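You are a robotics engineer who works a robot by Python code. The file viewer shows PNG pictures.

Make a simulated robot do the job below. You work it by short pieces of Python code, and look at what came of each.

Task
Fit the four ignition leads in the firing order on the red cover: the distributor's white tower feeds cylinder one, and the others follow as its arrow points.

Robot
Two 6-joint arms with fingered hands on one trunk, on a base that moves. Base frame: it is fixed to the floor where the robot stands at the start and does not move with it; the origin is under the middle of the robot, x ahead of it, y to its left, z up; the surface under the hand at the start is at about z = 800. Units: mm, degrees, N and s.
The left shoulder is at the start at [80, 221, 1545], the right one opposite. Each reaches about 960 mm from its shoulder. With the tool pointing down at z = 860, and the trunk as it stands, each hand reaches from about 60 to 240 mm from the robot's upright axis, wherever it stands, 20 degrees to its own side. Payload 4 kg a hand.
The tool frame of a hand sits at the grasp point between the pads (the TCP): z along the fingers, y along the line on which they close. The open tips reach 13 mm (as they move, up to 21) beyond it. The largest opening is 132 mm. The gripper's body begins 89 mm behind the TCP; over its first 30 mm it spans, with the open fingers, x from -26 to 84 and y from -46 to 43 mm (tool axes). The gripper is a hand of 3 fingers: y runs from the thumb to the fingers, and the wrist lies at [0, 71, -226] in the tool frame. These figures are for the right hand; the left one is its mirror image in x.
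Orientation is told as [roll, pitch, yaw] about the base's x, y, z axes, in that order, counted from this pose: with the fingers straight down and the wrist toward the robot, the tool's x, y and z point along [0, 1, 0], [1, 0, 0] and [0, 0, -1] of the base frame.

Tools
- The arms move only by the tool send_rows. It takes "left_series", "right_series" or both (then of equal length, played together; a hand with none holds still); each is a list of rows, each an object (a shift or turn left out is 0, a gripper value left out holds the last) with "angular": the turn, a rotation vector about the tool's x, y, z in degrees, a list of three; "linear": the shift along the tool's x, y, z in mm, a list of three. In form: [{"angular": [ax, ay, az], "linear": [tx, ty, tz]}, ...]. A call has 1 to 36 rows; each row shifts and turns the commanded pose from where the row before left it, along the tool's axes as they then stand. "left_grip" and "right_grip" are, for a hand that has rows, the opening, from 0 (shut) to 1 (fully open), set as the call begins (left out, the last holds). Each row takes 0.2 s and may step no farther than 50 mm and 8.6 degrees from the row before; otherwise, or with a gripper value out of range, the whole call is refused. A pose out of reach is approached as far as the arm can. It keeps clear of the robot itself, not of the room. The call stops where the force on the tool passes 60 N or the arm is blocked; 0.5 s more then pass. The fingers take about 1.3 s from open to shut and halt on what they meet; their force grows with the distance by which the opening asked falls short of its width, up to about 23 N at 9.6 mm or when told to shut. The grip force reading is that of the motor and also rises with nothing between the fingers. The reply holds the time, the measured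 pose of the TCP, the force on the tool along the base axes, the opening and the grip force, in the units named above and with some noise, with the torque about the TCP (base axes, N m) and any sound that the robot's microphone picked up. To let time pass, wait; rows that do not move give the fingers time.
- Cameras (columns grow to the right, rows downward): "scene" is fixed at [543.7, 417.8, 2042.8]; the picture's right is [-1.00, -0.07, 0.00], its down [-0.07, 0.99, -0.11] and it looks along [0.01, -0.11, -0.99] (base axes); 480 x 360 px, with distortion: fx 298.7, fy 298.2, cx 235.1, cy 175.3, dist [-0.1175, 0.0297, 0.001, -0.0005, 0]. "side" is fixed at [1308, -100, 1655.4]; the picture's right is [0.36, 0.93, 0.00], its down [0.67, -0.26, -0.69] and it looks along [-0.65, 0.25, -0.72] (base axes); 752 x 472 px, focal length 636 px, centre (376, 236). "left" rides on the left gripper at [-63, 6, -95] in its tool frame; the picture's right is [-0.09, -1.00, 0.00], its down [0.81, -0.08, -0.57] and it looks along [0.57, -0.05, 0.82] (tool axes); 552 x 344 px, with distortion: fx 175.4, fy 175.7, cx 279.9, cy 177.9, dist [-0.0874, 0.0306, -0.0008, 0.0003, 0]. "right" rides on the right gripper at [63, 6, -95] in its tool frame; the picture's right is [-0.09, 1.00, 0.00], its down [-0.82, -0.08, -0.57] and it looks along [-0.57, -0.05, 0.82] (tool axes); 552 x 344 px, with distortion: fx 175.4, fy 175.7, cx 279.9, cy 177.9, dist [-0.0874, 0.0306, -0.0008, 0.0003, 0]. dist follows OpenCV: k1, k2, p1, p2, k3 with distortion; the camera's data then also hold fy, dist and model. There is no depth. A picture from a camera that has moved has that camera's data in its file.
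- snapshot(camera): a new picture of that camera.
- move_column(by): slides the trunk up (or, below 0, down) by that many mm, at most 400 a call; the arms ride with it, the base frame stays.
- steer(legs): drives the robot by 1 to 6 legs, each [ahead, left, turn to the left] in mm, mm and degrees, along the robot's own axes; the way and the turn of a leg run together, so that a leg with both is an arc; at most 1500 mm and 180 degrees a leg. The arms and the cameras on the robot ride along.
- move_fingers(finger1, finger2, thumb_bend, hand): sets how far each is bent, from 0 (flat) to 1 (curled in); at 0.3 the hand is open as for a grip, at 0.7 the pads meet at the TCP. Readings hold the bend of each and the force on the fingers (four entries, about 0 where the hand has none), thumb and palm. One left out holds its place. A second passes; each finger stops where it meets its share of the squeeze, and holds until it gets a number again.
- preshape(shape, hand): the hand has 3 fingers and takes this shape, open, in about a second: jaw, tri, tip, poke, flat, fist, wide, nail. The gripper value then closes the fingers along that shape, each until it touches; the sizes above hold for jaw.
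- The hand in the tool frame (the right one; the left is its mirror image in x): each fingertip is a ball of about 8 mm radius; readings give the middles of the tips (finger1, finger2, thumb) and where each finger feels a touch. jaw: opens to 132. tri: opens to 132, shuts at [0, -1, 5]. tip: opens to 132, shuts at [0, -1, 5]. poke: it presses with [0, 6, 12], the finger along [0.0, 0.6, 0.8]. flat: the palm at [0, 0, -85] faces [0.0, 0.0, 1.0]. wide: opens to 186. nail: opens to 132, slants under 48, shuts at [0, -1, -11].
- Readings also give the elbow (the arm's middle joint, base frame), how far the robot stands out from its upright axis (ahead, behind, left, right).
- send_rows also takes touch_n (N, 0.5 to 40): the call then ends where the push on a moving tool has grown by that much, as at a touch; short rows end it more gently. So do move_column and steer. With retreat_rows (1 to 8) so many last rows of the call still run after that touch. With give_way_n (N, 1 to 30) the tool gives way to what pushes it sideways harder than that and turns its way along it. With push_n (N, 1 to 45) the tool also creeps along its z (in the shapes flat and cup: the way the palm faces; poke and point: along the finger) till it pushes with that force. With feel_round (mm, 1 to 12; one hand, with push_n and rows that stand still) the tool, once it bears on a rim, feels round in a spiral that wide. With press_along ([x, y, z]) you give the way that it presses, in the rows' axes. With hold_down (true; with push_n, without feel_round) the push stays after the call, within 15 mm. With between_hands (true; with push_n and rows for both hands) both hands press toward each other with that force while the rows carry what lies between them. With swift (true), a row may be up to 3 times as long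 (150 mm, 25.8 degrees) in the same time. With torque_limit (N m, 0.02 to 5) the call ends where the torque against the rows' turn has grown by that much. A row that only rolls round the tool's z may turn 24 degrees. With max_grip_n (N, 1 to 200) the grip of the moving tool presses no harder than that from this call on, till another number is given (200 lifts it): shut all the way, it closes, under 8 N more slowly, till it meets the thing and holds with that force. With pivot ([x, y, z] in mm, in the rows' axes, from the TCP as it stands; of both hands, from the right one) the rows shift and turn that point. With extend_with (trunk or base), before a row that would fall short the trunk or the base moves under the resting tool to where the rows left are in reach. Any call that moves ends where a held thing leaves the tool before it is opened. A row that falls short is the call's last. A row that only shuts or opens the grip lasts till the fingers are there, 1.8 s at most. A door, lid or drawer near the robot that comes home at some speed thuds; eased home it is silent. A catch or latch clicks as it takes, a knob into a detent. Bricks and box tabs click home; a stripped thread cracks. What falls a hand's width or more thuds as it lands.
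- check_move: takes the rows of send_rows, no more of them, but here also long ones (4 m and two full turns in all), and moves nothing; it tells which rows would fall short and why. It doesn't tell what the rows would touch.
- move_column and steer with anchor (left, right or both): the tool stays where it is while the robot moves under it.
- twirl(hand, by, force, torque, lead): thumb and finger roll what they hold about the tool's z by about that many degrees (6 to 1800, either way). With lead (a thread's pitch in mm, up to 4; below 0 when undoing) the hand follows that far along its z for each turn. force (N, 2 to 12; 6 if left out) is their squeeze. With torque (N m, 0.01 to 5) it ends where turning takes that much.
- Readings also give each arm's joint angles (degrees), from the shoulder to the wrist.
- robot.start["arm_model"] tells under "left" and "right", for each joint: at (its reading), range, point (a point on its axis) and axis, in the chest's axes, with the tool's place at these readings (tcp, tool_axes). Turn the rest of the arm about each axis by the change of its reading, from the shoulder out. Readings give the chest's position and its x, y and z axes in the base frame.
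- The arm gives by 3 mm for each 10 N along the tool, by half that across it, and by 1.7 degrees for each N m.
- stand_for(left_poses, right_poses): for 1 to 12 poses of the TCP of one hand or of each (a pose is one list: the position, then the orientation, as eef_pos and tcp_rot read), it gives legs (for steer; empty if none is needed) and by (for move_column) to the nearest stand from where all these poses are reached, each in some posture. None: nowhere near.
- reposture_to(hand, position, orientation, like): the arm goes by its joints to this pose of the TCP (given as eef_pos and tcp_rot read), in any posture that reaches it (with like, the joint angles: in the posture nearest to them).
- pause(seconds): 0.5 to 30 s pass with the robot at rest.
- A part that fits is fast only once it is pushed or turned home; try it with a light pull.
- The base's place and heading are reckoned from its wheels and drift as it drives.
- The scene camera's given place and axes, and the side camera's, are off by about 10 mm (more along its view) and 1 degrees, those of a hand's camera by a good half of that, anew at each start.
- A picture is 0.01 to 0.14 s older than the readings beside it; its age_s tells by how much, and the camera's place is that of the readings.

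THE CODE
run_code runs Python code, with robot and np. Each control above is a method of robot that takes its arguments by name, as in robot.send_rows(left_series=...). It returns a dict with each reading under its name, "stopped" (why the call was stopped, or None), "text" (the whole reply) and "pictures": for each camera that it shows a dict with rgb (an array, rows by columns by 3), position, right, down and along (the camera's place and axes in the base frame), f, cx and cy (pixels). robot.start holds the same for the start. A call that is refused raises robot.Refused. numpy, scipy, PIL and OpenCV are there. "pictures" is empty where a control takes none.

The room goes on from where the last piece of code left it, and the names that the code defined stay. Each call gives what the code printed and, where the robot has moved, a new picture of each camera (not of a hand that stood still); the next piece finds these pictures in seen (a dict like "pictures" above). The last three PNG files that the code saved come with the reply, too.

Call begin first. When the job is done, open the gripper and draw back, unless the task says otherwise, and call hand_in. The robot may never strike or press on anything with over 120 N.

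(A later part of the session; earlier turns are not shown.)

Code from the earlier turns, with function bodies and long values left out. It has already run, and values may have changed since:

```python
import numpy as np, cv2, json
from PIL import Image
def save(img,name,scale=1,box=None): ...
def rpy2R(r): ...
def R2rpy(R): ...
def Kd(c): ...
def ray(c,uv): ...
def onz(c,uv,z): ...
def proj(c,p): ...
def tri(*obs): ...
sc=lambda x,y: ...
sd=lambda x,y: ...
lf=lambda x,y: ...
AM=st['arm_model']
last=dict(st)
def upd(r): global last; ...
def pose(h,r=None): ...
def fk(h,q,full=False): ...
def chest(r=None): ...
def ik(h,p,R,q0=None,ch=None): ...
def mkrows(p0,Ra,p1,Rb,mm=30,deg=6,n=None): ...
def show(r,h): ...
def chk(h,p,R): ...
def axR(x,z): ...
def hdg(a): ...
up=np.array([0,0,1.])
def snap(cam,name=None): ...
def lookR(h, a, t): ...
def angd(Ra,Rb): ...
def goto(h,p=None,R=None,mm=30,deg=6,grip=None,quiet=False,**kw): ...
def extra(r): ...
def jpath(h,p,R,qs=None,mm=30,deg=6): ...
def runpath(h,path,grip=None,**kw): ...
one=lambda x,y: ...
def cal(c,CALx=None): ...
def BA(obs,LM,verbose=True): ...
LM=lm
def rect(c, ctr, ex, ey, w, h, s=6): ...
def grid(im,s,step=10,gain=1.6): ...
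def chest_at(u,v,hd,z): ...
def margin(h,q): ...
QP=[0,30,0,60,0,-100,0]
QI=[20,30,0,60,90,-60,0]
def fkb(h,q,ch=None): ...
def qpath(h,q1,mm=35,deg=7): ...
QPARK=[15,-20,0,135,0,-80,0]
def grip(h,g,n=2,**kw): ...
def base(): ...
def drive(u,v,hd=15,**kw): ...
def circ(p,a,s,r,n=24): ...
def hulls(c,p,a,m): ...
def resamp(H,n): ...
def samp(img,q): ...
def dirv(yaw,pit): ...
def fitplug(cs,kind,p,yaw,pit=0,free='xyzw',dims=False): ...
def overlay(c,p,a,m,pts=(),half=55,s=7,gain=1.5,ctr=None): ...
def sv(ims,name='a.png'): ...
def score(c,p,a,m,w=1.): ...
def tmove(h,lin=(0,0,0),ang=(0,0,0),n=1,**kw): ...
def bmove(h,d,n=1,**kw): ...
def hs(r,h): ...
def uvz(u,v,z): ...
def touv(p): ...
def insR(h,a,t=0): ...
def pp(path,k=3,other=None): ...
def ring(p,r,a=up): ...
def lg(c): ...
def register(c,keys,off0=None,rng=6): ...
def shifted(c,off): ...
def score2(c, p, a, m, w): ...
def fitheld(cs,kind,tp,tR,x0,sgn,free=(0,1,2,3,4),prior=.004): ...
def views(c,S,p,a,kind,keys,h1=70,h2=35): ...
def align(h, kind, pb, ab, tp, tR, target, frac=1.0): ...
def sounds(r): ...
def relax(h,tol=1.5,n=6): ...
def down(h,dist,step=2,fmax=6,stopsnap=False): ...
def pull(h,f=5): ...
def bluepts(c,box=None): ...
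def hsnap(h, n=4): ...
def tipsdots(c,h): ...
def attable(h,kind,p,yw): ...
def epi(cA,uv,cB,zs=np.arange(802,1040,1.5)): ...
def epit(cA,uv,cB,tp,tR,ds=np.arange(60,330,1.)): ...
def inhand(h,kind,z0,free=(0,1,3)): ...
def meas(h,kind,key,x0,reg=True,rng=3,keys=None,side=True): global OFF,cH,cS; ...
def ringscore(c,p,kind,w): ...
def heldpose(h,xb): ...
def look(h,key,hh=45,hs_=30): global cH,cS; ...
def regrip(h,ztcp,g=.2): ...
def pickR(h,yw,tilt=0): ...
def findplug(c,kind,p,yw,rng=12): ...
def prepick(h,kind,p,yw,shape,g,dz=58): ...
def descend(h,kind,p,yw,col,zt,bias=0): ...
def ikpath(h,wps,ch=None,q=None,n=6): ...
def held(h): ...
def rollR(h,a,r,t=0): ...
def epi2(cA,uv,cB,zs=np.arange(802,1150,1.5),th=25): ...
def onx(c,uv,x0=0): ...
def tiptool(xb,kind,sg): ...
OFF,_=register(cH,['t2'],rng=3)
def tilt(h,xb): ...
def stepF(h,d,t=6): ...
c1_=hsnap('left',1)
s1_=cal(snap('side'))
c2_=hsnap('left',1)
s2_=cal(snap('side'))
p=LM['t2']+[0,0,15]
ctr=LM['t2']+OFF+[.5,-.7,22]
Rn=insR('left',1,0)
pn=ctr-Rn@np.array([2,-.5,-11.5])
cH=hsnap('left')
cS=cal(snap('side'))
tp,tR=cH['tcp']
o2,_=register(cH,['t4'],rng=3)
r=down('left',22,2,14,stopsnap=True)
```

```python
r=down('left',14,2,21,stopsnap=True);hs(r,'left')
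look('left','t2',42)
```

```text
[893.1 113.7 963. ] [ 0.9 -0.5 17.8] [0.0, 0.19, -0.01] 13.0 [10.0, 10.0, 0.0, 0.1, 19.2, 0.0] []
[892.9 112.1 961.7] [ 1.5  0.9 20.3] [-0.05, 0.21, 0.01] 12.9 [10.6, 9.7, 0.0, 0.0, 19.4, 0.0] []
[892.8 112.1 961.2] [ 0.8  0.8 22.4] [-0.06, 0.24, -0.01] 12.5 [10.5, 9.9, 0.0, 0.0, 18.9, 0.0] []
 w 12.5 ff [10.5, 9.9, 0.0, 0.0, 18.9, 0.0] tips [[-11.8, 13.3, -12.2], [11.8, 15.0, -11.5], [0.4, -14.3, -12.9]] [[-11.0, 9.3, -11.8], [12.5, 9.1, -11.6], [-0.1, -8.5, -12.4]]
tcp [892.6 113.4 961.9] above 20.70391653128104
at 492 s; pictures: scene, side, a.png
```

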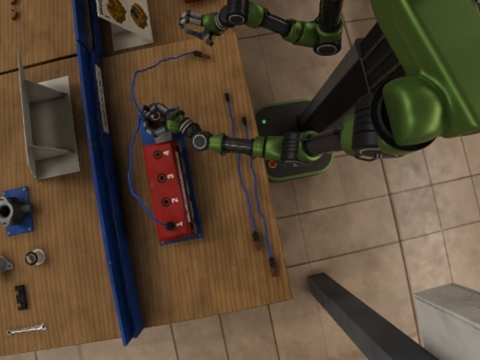

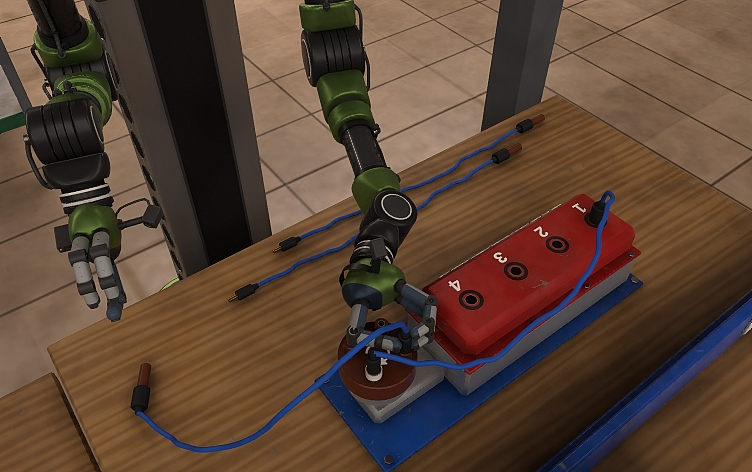

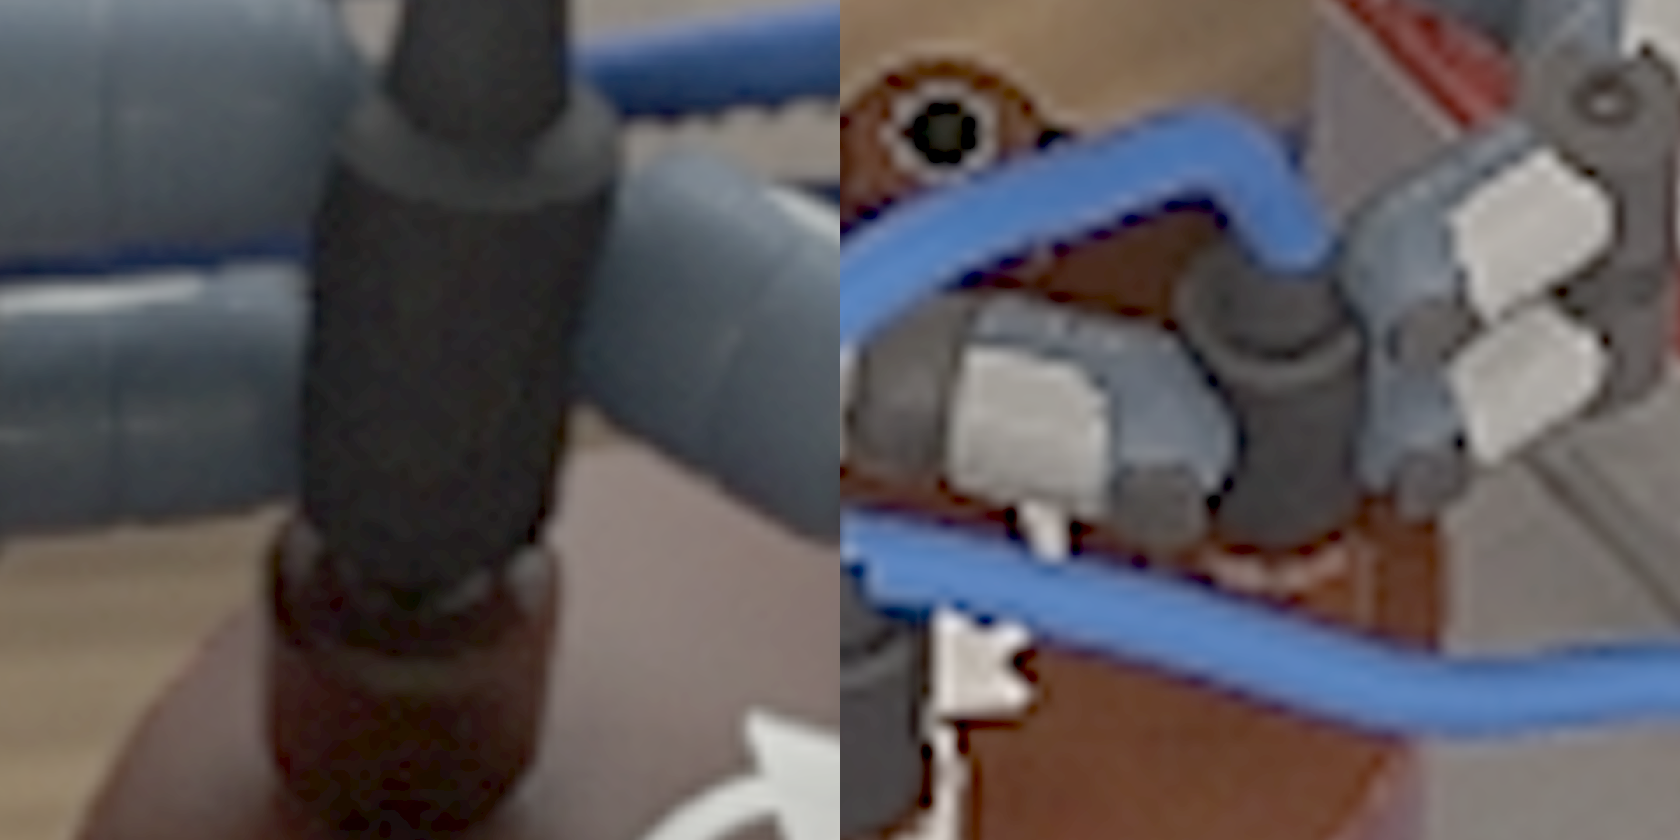

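```python
for i in range(3):
    r=tmove('left',(0,0,0),(0,0,-1.3),n=1,pivot=[24,0,-11],touch_n=8)
    print(np.array(r['left_eef_pos']),np.array(r['left_tcp_rot']),np.array(r['left_force']),r['left_wrist_torque'],r['left_finger forces'],sounds(r))
    if any('snap' in s for s in sounds(r)) or r['left_force'][2]<16:break
look('left','t2',42)
```

```text
[892.2 113.9 958. ] [-90.9   0.8  91. ] [-1.1  0.7 16.7] [0.01, 0.16, 0.02] [10.3, 9.8, 0.0, 0.1, 19.4, 0.0] ['heard: snap']
tcp [891.9 113.6 957.5] above 16.280897517903895
at 493 s; pictures: scene, left, side, a.png
```

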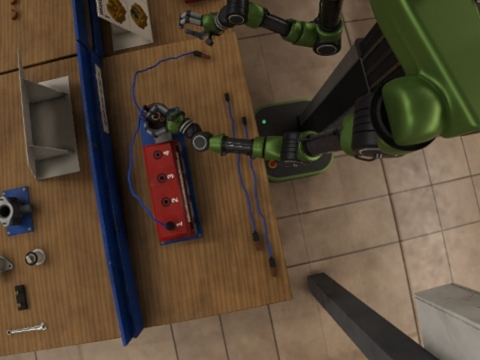

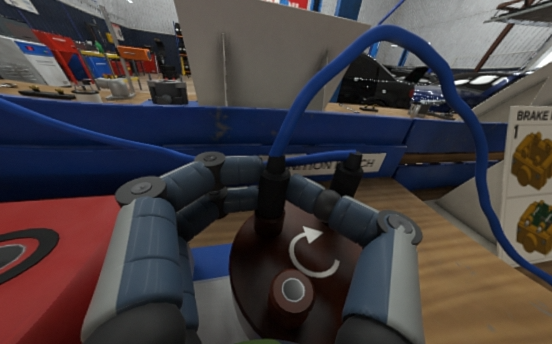

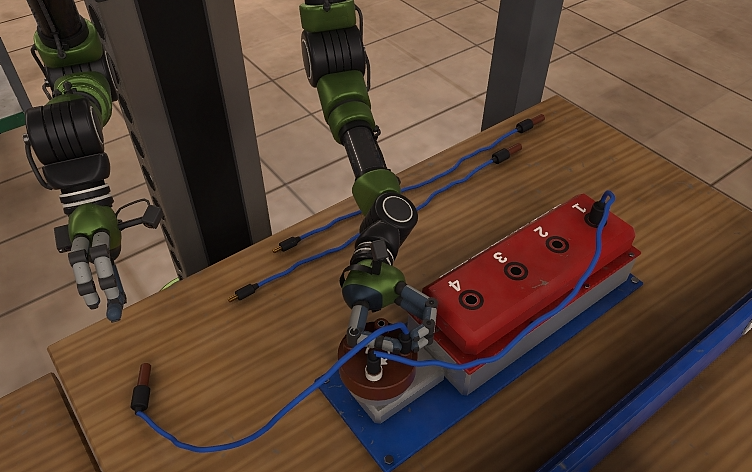

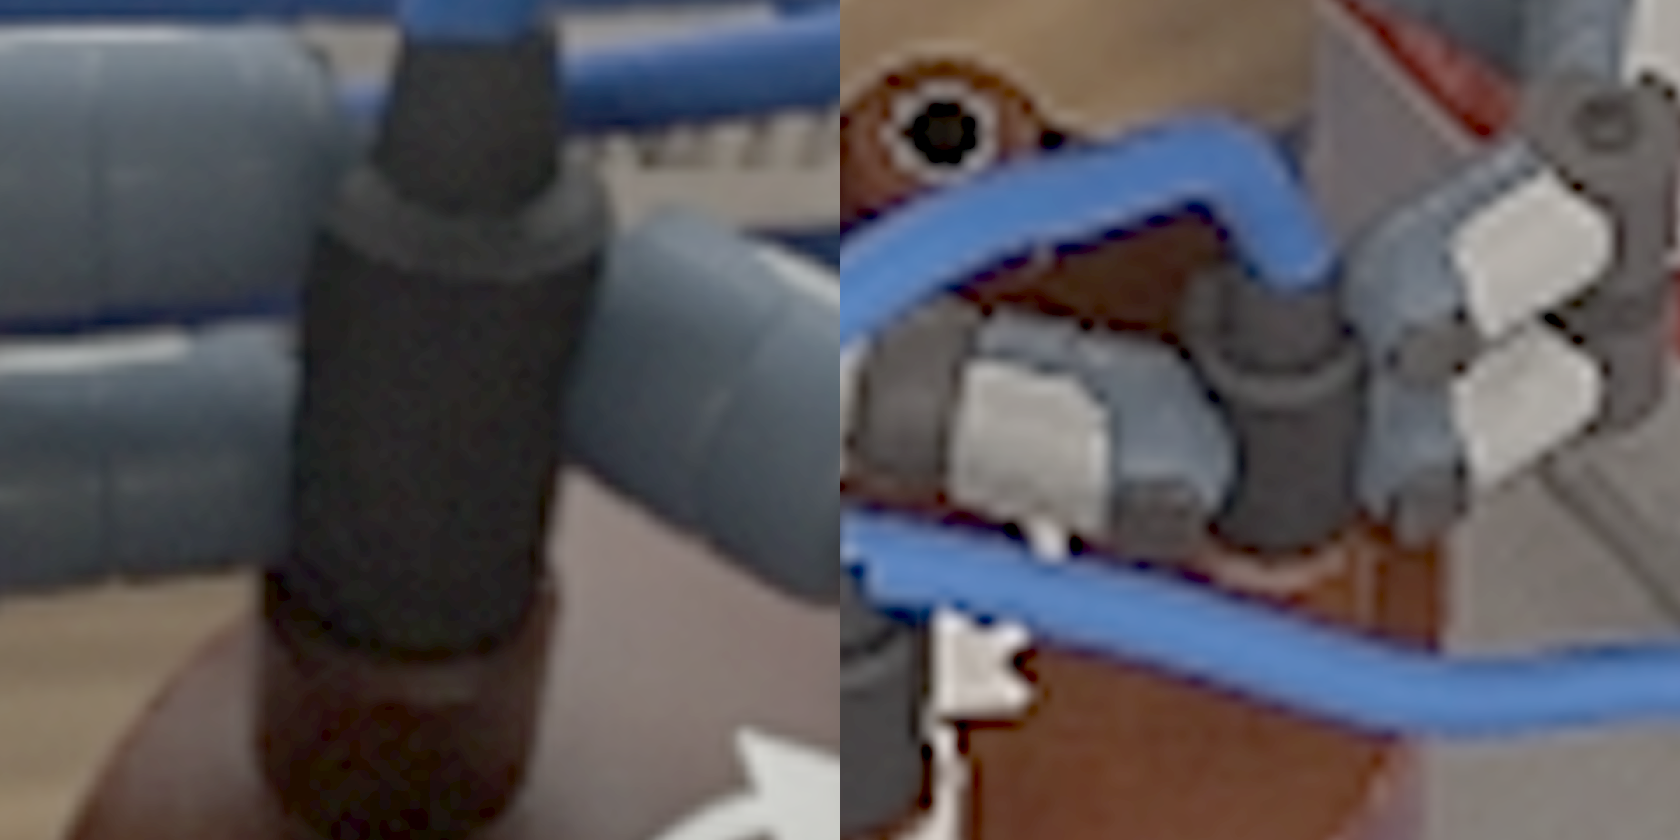

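```python
r=down('left',6,2,21)
r=relax('left');pull('left',4);r=relax('left');show(r,'left')
r=grip('left',.17,4)
r=bmove('left',[0,0,14],n=4,touch_n=4);show(r,'left')
r=tmove('left',(-4,0,-25),n=5,touch_n=4);show(r,'left')
look('left','t2',42)
r=tmove('left',(-25,0,-70),n=6);show(r,'left')
```

```text
[892.2 113.9 957.9] [-1.   0.4 18.1] [-0.01, 0.17, 0.0] 12.5 [10.4, 9.9, 0.1, 0.1, 19.5, 0.0] []
[892.3 113.8 957.7] [-0.3  0.7 21.2] [0.02, 0.27, -0.01] 12.5 [10.5, 9.9, 0.1, 0.0, 19.3, 0.0] []
pull [891.9 113.1 957.7] [0.3 0.5 0.8] ['left_mean force: [0.39, -0.07, 0.3]', 'right_mean force: [0.23, 0.17, 0.13]']
pull [892.2 113.2 959. ] [ 0.8 -0.2 -2. ] ['left_mean force: [1.45, -0.03, -1.2]', 'right_mean force: [-0.19, -0.03, 0.06]']
pull [892.  113.2 959.2] [ 1.5 -0.2 -5.2] ['left_mean force: [1.46, -0.21, -5.16]', 'right_mean force: [-0.31, -0.26, 0.11]']
left pos [892.3 113.1 958.9] rot [-90.5   0.8  91. ] F [-0.6  0.   0.4] w 12.5 ff 22.9 q [-19.1  10.7   0.   68.3 107.6 -35.8 -20.4] stop None
left pos [890.6 112.6 972.7] rot [-90.2   0.8  91. ] F [-0.6 -0.4  0.8] w 22.5 ff 0.0 q [-19.1  10.    0.   71.8 103.5 -34.9 -15.4] stop None
left pos [867.6 112.7 975.6] rot [-90.2   0.8  91. ] F [-0.1 -1.1  0.1] w 22.5 ff 0.1 q [-19.4   5.8   0.   77.6 101.3 -34.3 -12.7] stop None
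tcp [866.5 113.  975.5] above 34.351035049508255
left pos [ 796.   111.  1000.6] rot [-90.2   0.8  91. ] F [ 0.  -0.2  0.1] w 22.5 ff 0.0 q [-20.7  -5.7   0.   94.7  93.1 -32.2  -2.8] stop None
at 511 s; pictures: scene, left, side, a.png
```

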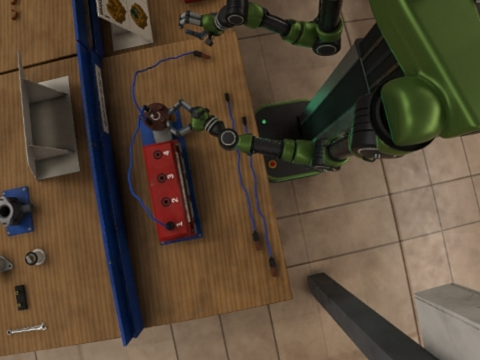

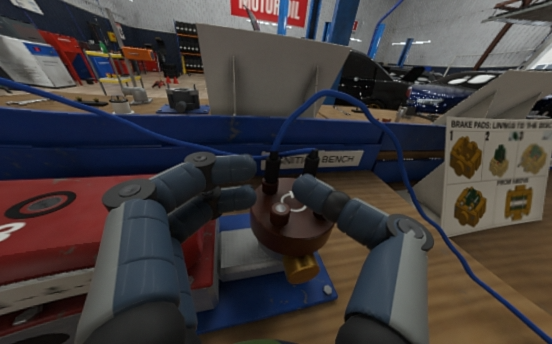

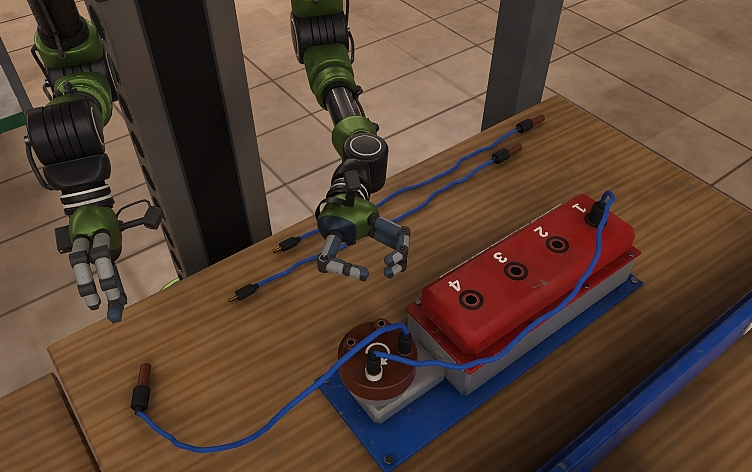

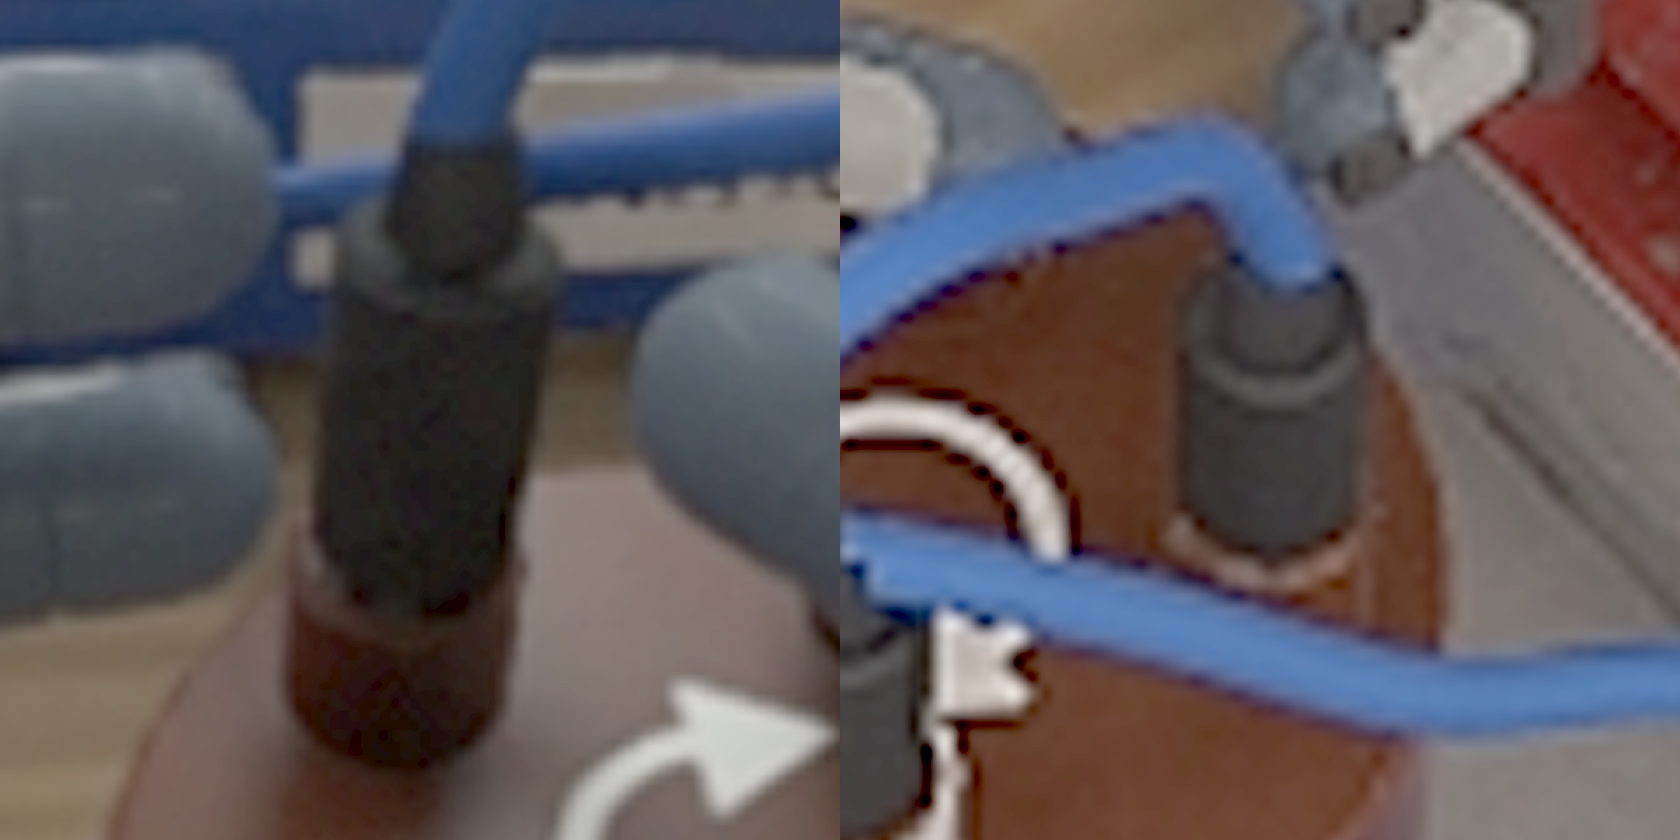

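```python
r=upd(robot.move_column(by=160));print(r['chest position'])
path=qpath('left',[5,-20,0,135,0,-80,0]);pp(path,4);assert min(a[2] for a,_ in path)>1080
r=runpath('left',path)
Sn=cal(snap('side'))
a_=onz(Sn,(140,398),811);b_=onz(Sn,(146,366),811);yw0=np.degrees(np.arctan2(*(b_-a_)[[1,0]]))
pB,ywB,_,m,s=fitplug([Sn],'boot',a_,yw0,free='xyw');print(pB,touv(pB),ywB,s)
sv([overlay(Sn,pB,dirv(ywB,0),m,half=45,s=8)])
for v in[-260,-180,-70]:
    for z in[1480,1530,1578]:
        ch=chest_at(195,v,15,z);o=[]
        for p,R,q0 in[(pB+[0,0,5],pickR('right',ywB),[0,20,0,55,40,-60,90]),(pB+[0,0,70],pickR('right',ywB),[0,20,0,55,40,-60,90])]:
            q,e=ik('right',p,R,q0,ch);o.append(f'{margin("right",q):.0f}/{e:.0f}')
        print(v,z,o,q)
```

```text
[206.7, -15.6, 1580.4]
  uvz [ 798.4  -99.4 1159.6] x [   0.4   -1.4 -100. ] z [100.    1.7   0.3] 
  uvz [ 776.9  -69.3 1193.7] x [ 12.2  41.3 -90.3] z [99.1 -9.4  9. ] 
  uvz [ 759.4   -7.2 1193. ] x [  6.9  77.8 -62.5] z [99.5 -9.6 -0.9] 
  uvz [ 737.4   94.3 1189.8] x [-13.6  95.7 -25.7] z [ 98.1   9.3 -17.2] 
  uvz [ 707.   179.8 1200.1] x [-32.5  94.6   0.1] z [ 91.4  31.4 -25.6] 
left pos [ 638.   359.  1199.3] rot [ -0.9 -75.2  19.8] F [0.1 0.1 0.9] w 22.5 ff 0.1 q [  5.3 -20.5   0.  135.6   0.4 -80.   -0.2] stop None
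[ 732.9 -236.2  811. ] [ 646.8 -417.8  811. ] 164.735753573703 0.8798371651248174
-260 1480 ['47/0', '38/0'] [ -0.2  -7.6   0.  104.2  34.7 -76.6 118.4]
-260 1530 ['54/0', '45/0'] [ -0.2  -7.1   0.   95.4  36.2 -69.8 113.3]
-260 1578 ['56/0', '52/0'] [ -0.2  -5.6   0.   85.7  38.3 -63.3 107.9]
-180 1480 ['39/0', '30/0'] [ 13.3  -6.2   0.  102.9  38.1 -84.6 107.4]
-180 1530 ['46/0', '37/0'] [ 13.4  -5.7   0.   94.   38.9 -78.1 102.2]
-180 1578 ['52/0', '43/0'] [ 13.4  -4.2   0.   84.3  40.3 -71.7  96.7]
-70 1480 ['29/0', '20/0'] [ 29.6  -0.    0.   96.4  40.  -94.6  94.7]
-70 1530 ['36/0', '27/0'] [ 29.6   0.5   0.   87.4  39.9 -88.1  89.3]
-70 1578 ['43/0', '33/0'] [ 29.6   2.2   0.   77.3  40.4 -81.7  83.8]
at 517 s; pictures: scene, right, left, side, a.png
```

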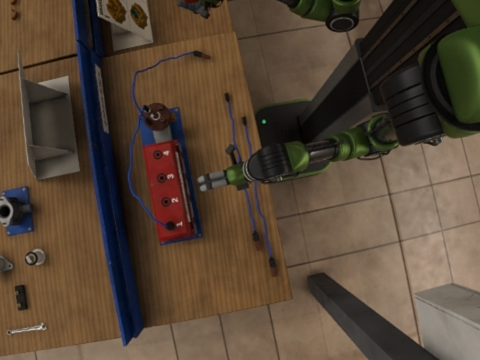

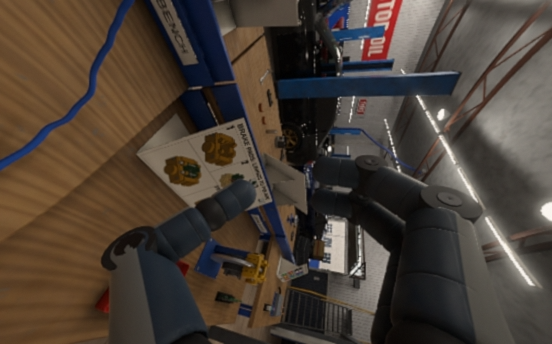

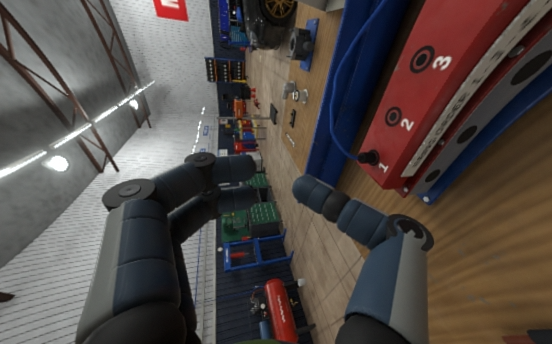

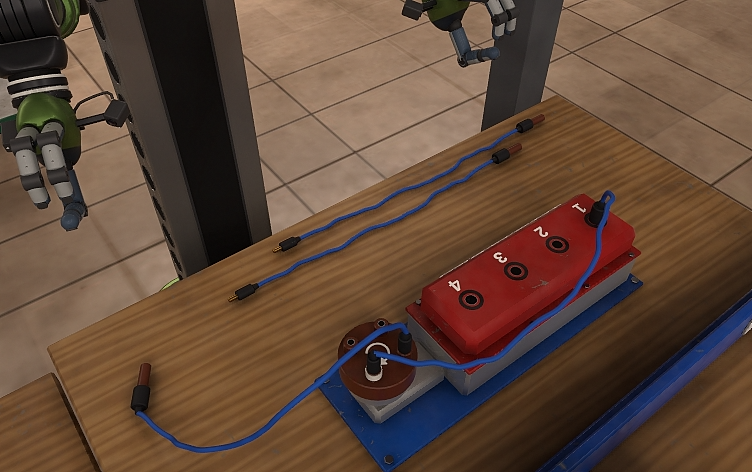

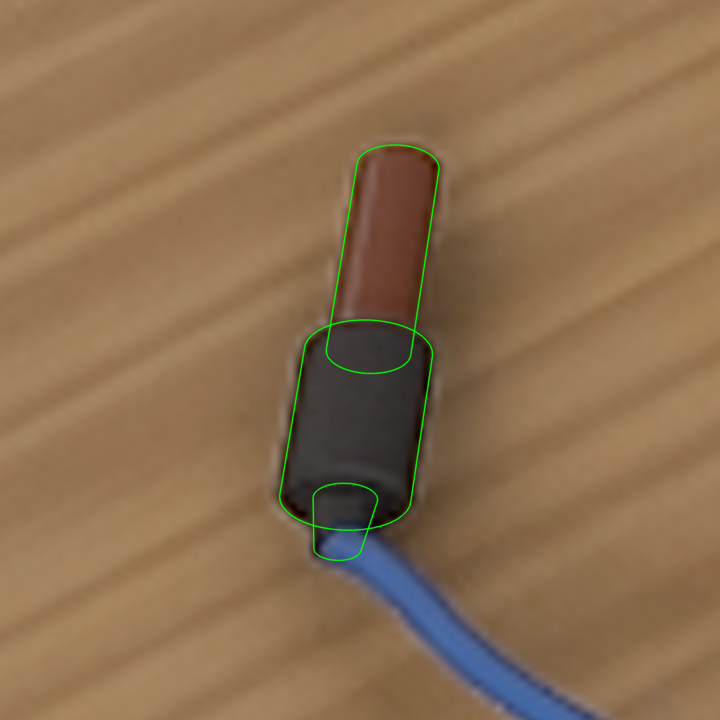

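```python
print(QP,QI,QPARK)
cS=cal(snap('side'));save(cS['rgb'],'a.png',2)
c=snap('scene');save(c['rgb'],'b.png',2)
```

```text
[0, 30, 0, 60, 0, -100, 0] [20, 30, 0, 60, 90, -60, 0] [15, -20, 0, 135, 0, -80, 0]
at 517 s; pictures: a.png, b.png
```

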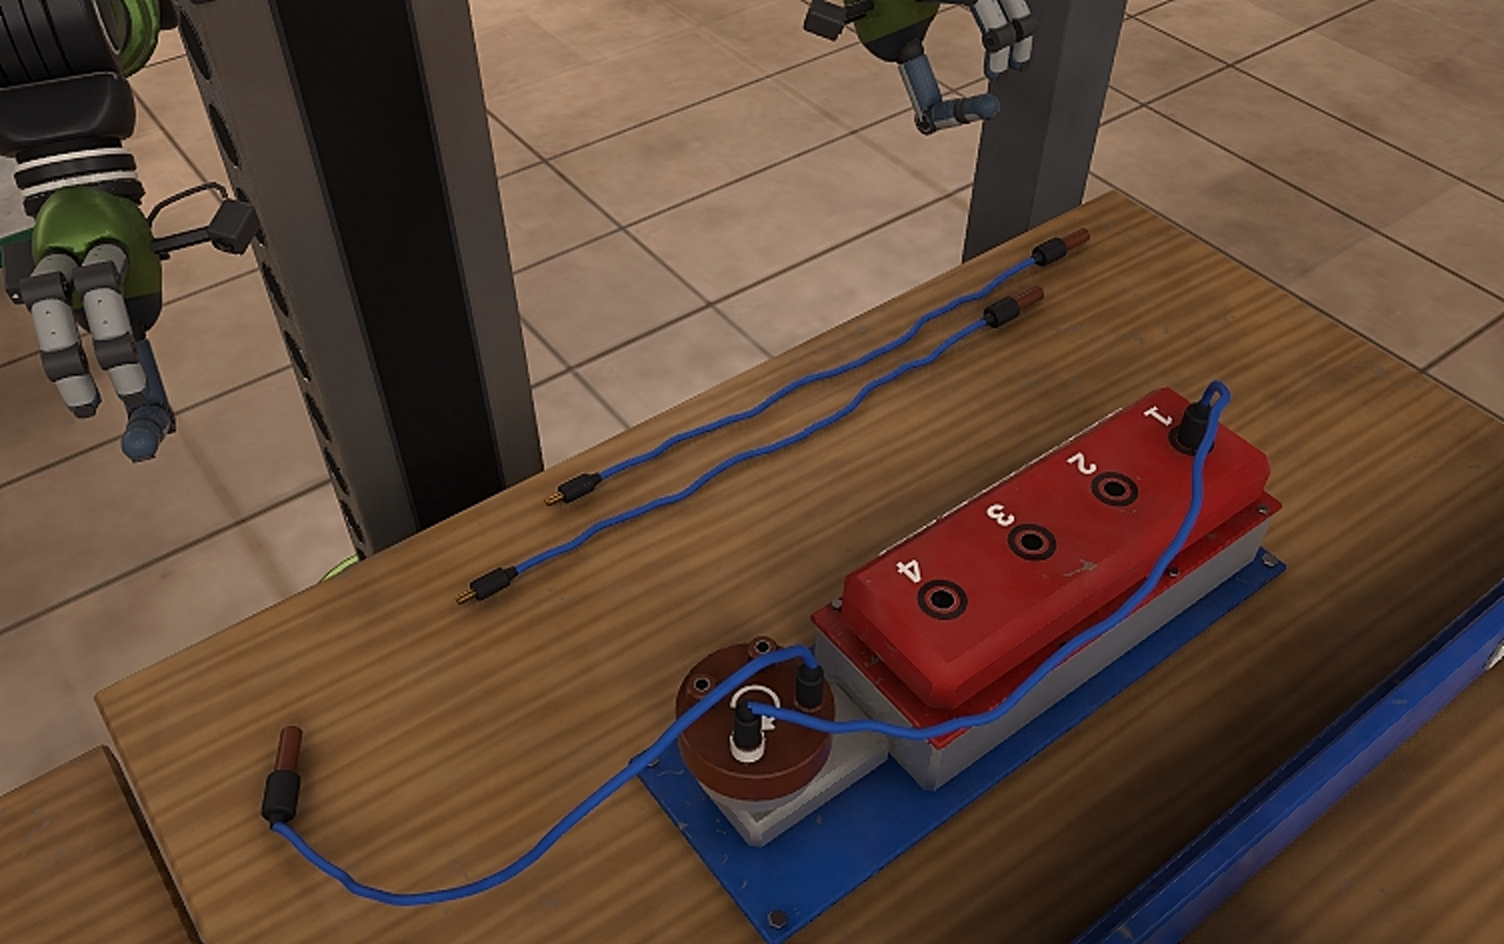

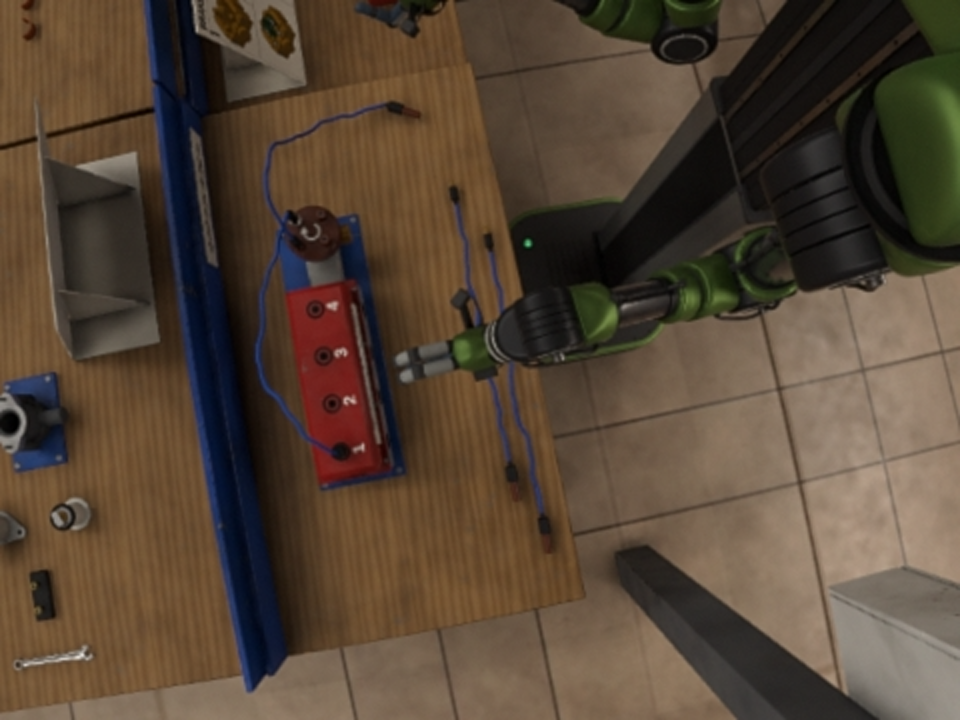

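```python
h='right'
print(pB,ywB)
R=pickR(h,ywB,0)
path,q,e=jpath(h,pB+[0,0,62],R,qs=[0,20,0,55,40,-60,90],mm=25,deg=6);print(R2rpy(R),q,e,margin(h,q));pp(path)
q2,e2=ik(h,pB+[0,0,3],R,q);print(q2,e2,margin(h,q2))
print(last['right_joint angles'],chest())
print(AM['right']['range'])
```

```text
[ 732.9 -236.2  811. ] 164.735753573703
[   0.     0.  -105.3] [ 27.5   4.4   0.   72.9  40.7 -79.4  83.1] 2.706422859938758e-13 35.62874763042154
  uvz [ 683.5 -411.4 1200.4] x [  1.9 100.    0. ] z [ 96.5  -1.8 -26. ] 
  uvz [ 697.2 -428.9 1141.8] x [20.4 95.7 20.5] z [ 92.2 -11.7 -36.9] 
  uvz [ 702.7 -443.  1082.4] x [41.2 83.8 35.7] z [ 84.  -19.8 -50.5] 
  uvz [ 700.6 -451.2 1028.2] x [60.9 66.5 43.3] z [ 72.5 -24.4 -64.4] 
  uvz [ 692.6 -453.1  979.5] x [77.8 45.5 43.4] z [ 58.  -25.3 -77.4] 
  uvz [ 680.2 -448.5  936.5] x [90.6 22.1 36.2] z [ 40.8 -21.9 -88.6] 
  uvz [ 665.  -437.4  901.3] x [97.5 -1.6 22.3] z [ 21.9 -14.1 -96.5] 
  uvz [ 649.  -420.7  875.9] x [ 97.2 -23.4   3.2] z [  2.8  -2.1 -99.9] 
  uvz [ 646.7 -417.8  873. ] x [ 96.5 -26.3   0. ] z [  -0.   -0. -100.] 
[ 27.6   9.2   0.   56.   42.9 -70.3  74.8] 1.1499984023925052e-11 42.01388461184596
[15.5, -20.5, 0.0, 135.8, 0.3, -80.3, -0.4] (array([ 206.2,  -15.3, 1580.3]), array([[ 1. , -0.2,  0. ],
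       [ 0.2,  1. ,  0. ],
       [-0. ,  0. ,  1. ]]))
[[-107.0, 107.0], [-66.0, 124.0], [0.0, 0.0], [2.0, 147.0], [-164.0, 164.0], [-115.0, 115.0], [-172.0, 172.0]]
at 517 s; pictures: none, as the robot has not moved
```

```python
upd(robot.preshape(shape='jaw',hand=h))
r=runpath(h,path,grip=.33,max_grip_n=200);assert not r['miss']
c=hsnap(h);p,yw,pt,m,s=findplug(c,'boot',pB,ywB);print('found',p,touv(p),yw,s)
sv([overlay(c,p,dirv(yw,0),m,pts=tipsdots(c,h),half=70,s=6,gain=1.9)])
```

```text
right pos [ 732.4 -236.3  872.4] rot [   0.3    0.1 -105.1] F [-0.3 -0.2 -0.2] w 44.2 ff 0.1 q [ 28.    3.6   0.   74.1  40.9 -79.7  82.6] stop None
found [ 733.6 -240.9  811. ] [ 646.3 -422.6  811. ] 164.04284126799038 0.7263582449197453
at 523 s; pictures: scene, right, side, a.png
```

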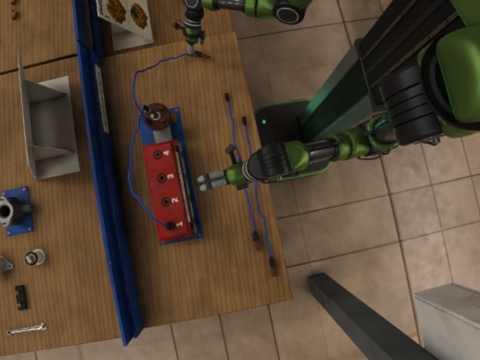

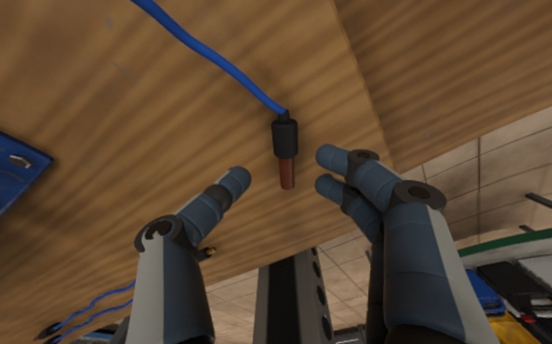

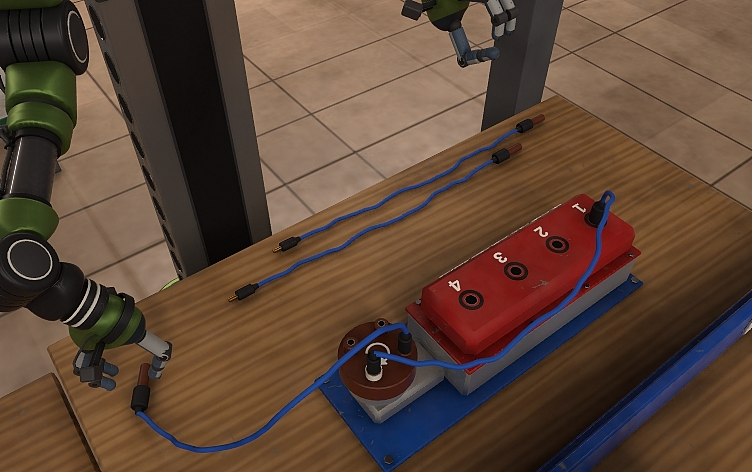

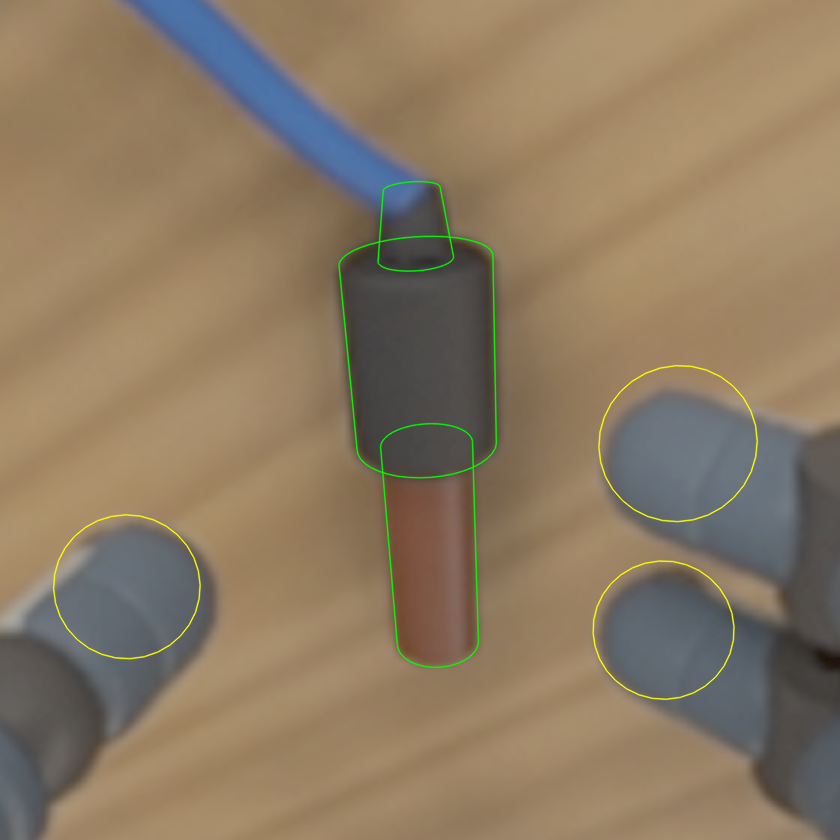

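```python
p4,yw4=descend(h,'boot',p,yw,0,814.5)
```

```text
right pos [ 732.  -241.2  838.1] rot [  -0.3   -0.2 -106.2] F [0.3 0.6 0.2] w 44.2 ff 0.0 q [ 28.5   6.2   0.   64.9  41.7 -74.8  79. ] stop None
[ 732.8 -241.   811. ] 163.9922908265046 0.7135796561984885
right pos [ 733.3 -240.3  822.5] rot [   0.1    0.1 -106.2] F [ 0.1  0.9 -0.3] w 44.2 ff 0.0 q [ 28.6   7.4   0.   60.5  42.5 -72.3  76.3] stop None
right pos [ 733.3 -241.1  815.2] rot [   0.1    0.1 -105.7] F [-0.2  1.2  2.7] w 43.1 ff 0.1 q [ 28.7   8.4   0.   57.6  42.7 -71.2  74.7] stop stopped in row 9 (right hand): the force on the tool changed by as much as was asked; the commanded pose now lies on the row's line, as far along as the tool got
 w 43.1 ff [0.9, 0.8, 0.0, 0.1, 0.3, 0.0] tips [[12.1, 29.6, 5.4], [-11.4, 30.9, 5.6], [1.2, -30.9, 4.3]] [[11.5, 28.4, 14.0], [-10.7, 30.2, 14.7], None]
plug [ 732.9 -241.5  811. ] 164.02164844575344 in tool [-0.3 -0.7  4. ] [-100.    -0.6    0. ] tcp [ 733.  -242.3  815. ]
at 528 s; pictures: scene, right, side, a.png
```

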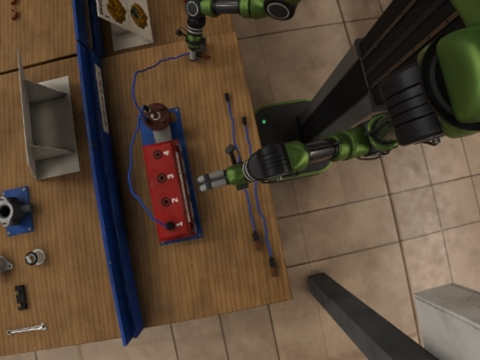

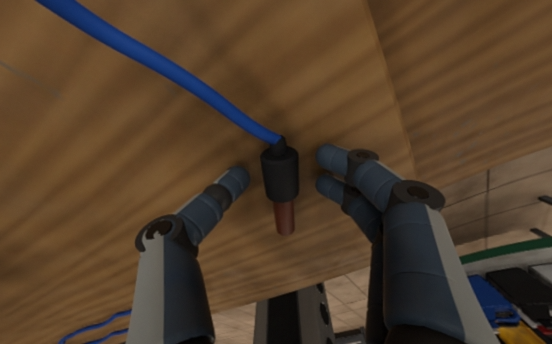

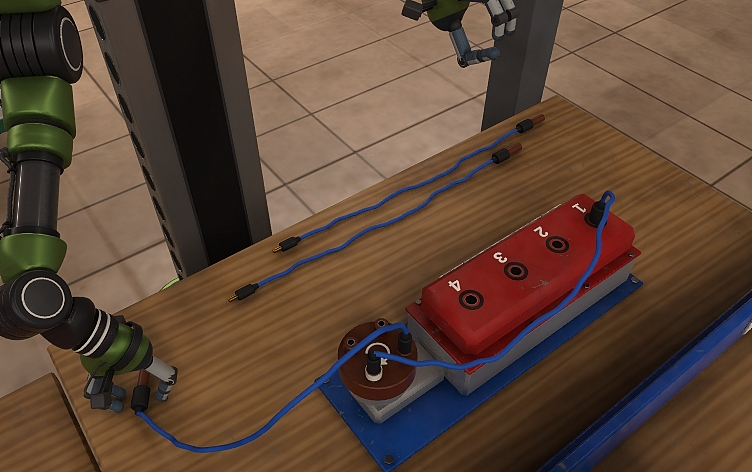

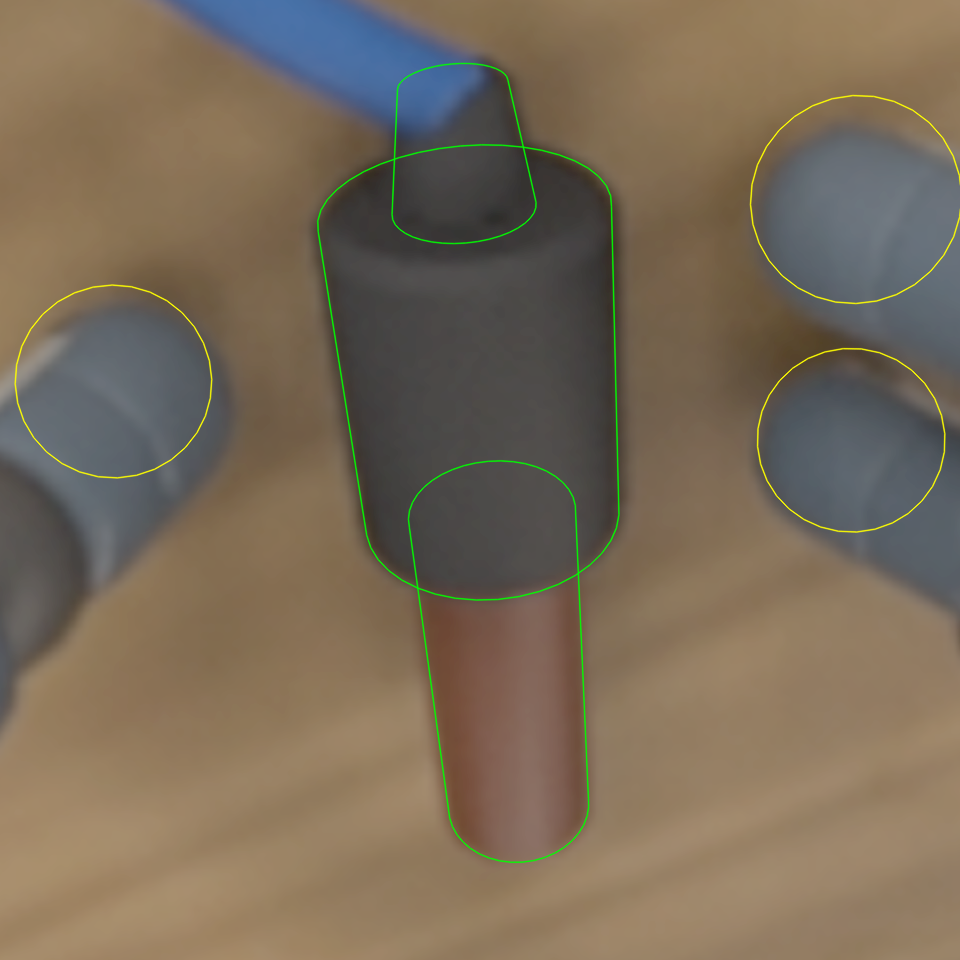

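```python
r=bmove(h,[0,0,1.0])
r=grip(h,0,6,max_grip_n=8);show(r,h);hs(r,h)
r=grip(h,0,3,max_grip_n=200);show(r,h);hs(r,h)
if held(h):
    r=bmove(h,[0,0,24],n=4);show(r,h);hs(r,h)
sv([inhand(h,'boot',4,free=(0,1,2,3,4))])
```

```text
right pos [ 733.  -241.3  815.5] rot [  -0.1   -0.1 -105.5] F [-0.1  0.2  0.7] w 16.3 ff 7.8 q [ 28.8   8.4   0.   57.6  42.8 -71.3  74.6] stop None
 w 16.3 ff [4.6, 3.9, 0.0, 0.0, 8.5, 0.0] tips [[12.2, 17.9, 5.8], [-11.4, 18.5, 5.1], [-0.7, -16.8, 4.2]] [[11.7, 11.5, 5.4], [-10.9, 11.4, 4.4], [0.0, -10.4, 5.5]]
right pos [ 733.  -241.4  815.4] rot [  -0.1   -0.1 -105.7] F [-0.4 -0.3  0.1] w 17.0 ff 23.0 q [ 28.7   8.4   0.   57.6  42.8 -71.3  74.6] stop None
 w 17.0 ff [11.8, 10.7, 0.1, 0.1, 22.4, 0.0] tips [[12.9, 18.0, 5.7], [-11.4, 18.5, 5.1], [-0.2, -14.3, 4.1]] [[11.8, 13.8, 5.9], [-10.5, 13.5, 5.4], [0.1, -8.8, 3.8]]
right pos [ 731.2 -239.8  840.9] rot [  -0.1    0.  -105.6] F [ 0.5 -0.7 -0.6] w 17.3 ff 22.8 q [ 28.7   5.8   0.   65.7  41.7 -75.3  78.4] stop None
 w 17.3 ff [12.1, 10.9, 0.1, 0.0, 22.8, 0.1] tips [[12.9, 18.0, 5.7], [-11.4, 18.5, 5.1], [-0.2, -14.3, 4.1]] [[12.0, 12.3, 5.3], [-11.1, 13.0, 5.3], [-0.3, -8.7, 3.9]]
inhand [-0.1  2.4  3.3 -0.1 -1. ] w 17.3 [12.1, 10.9, 0.1, 0.0, 22.8, 0.1] [[12.9, 18.0, 5.7], [-11.4, 18.5, 5.1], [-0.2, -14.3, 4.1]] [[12.0, 12.3, 5.3], [-11.1, 13.0, 5.3], [-0.3, -8.7, 3.9]]
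at 532 s; pictures: scene, right, side, a.png
```

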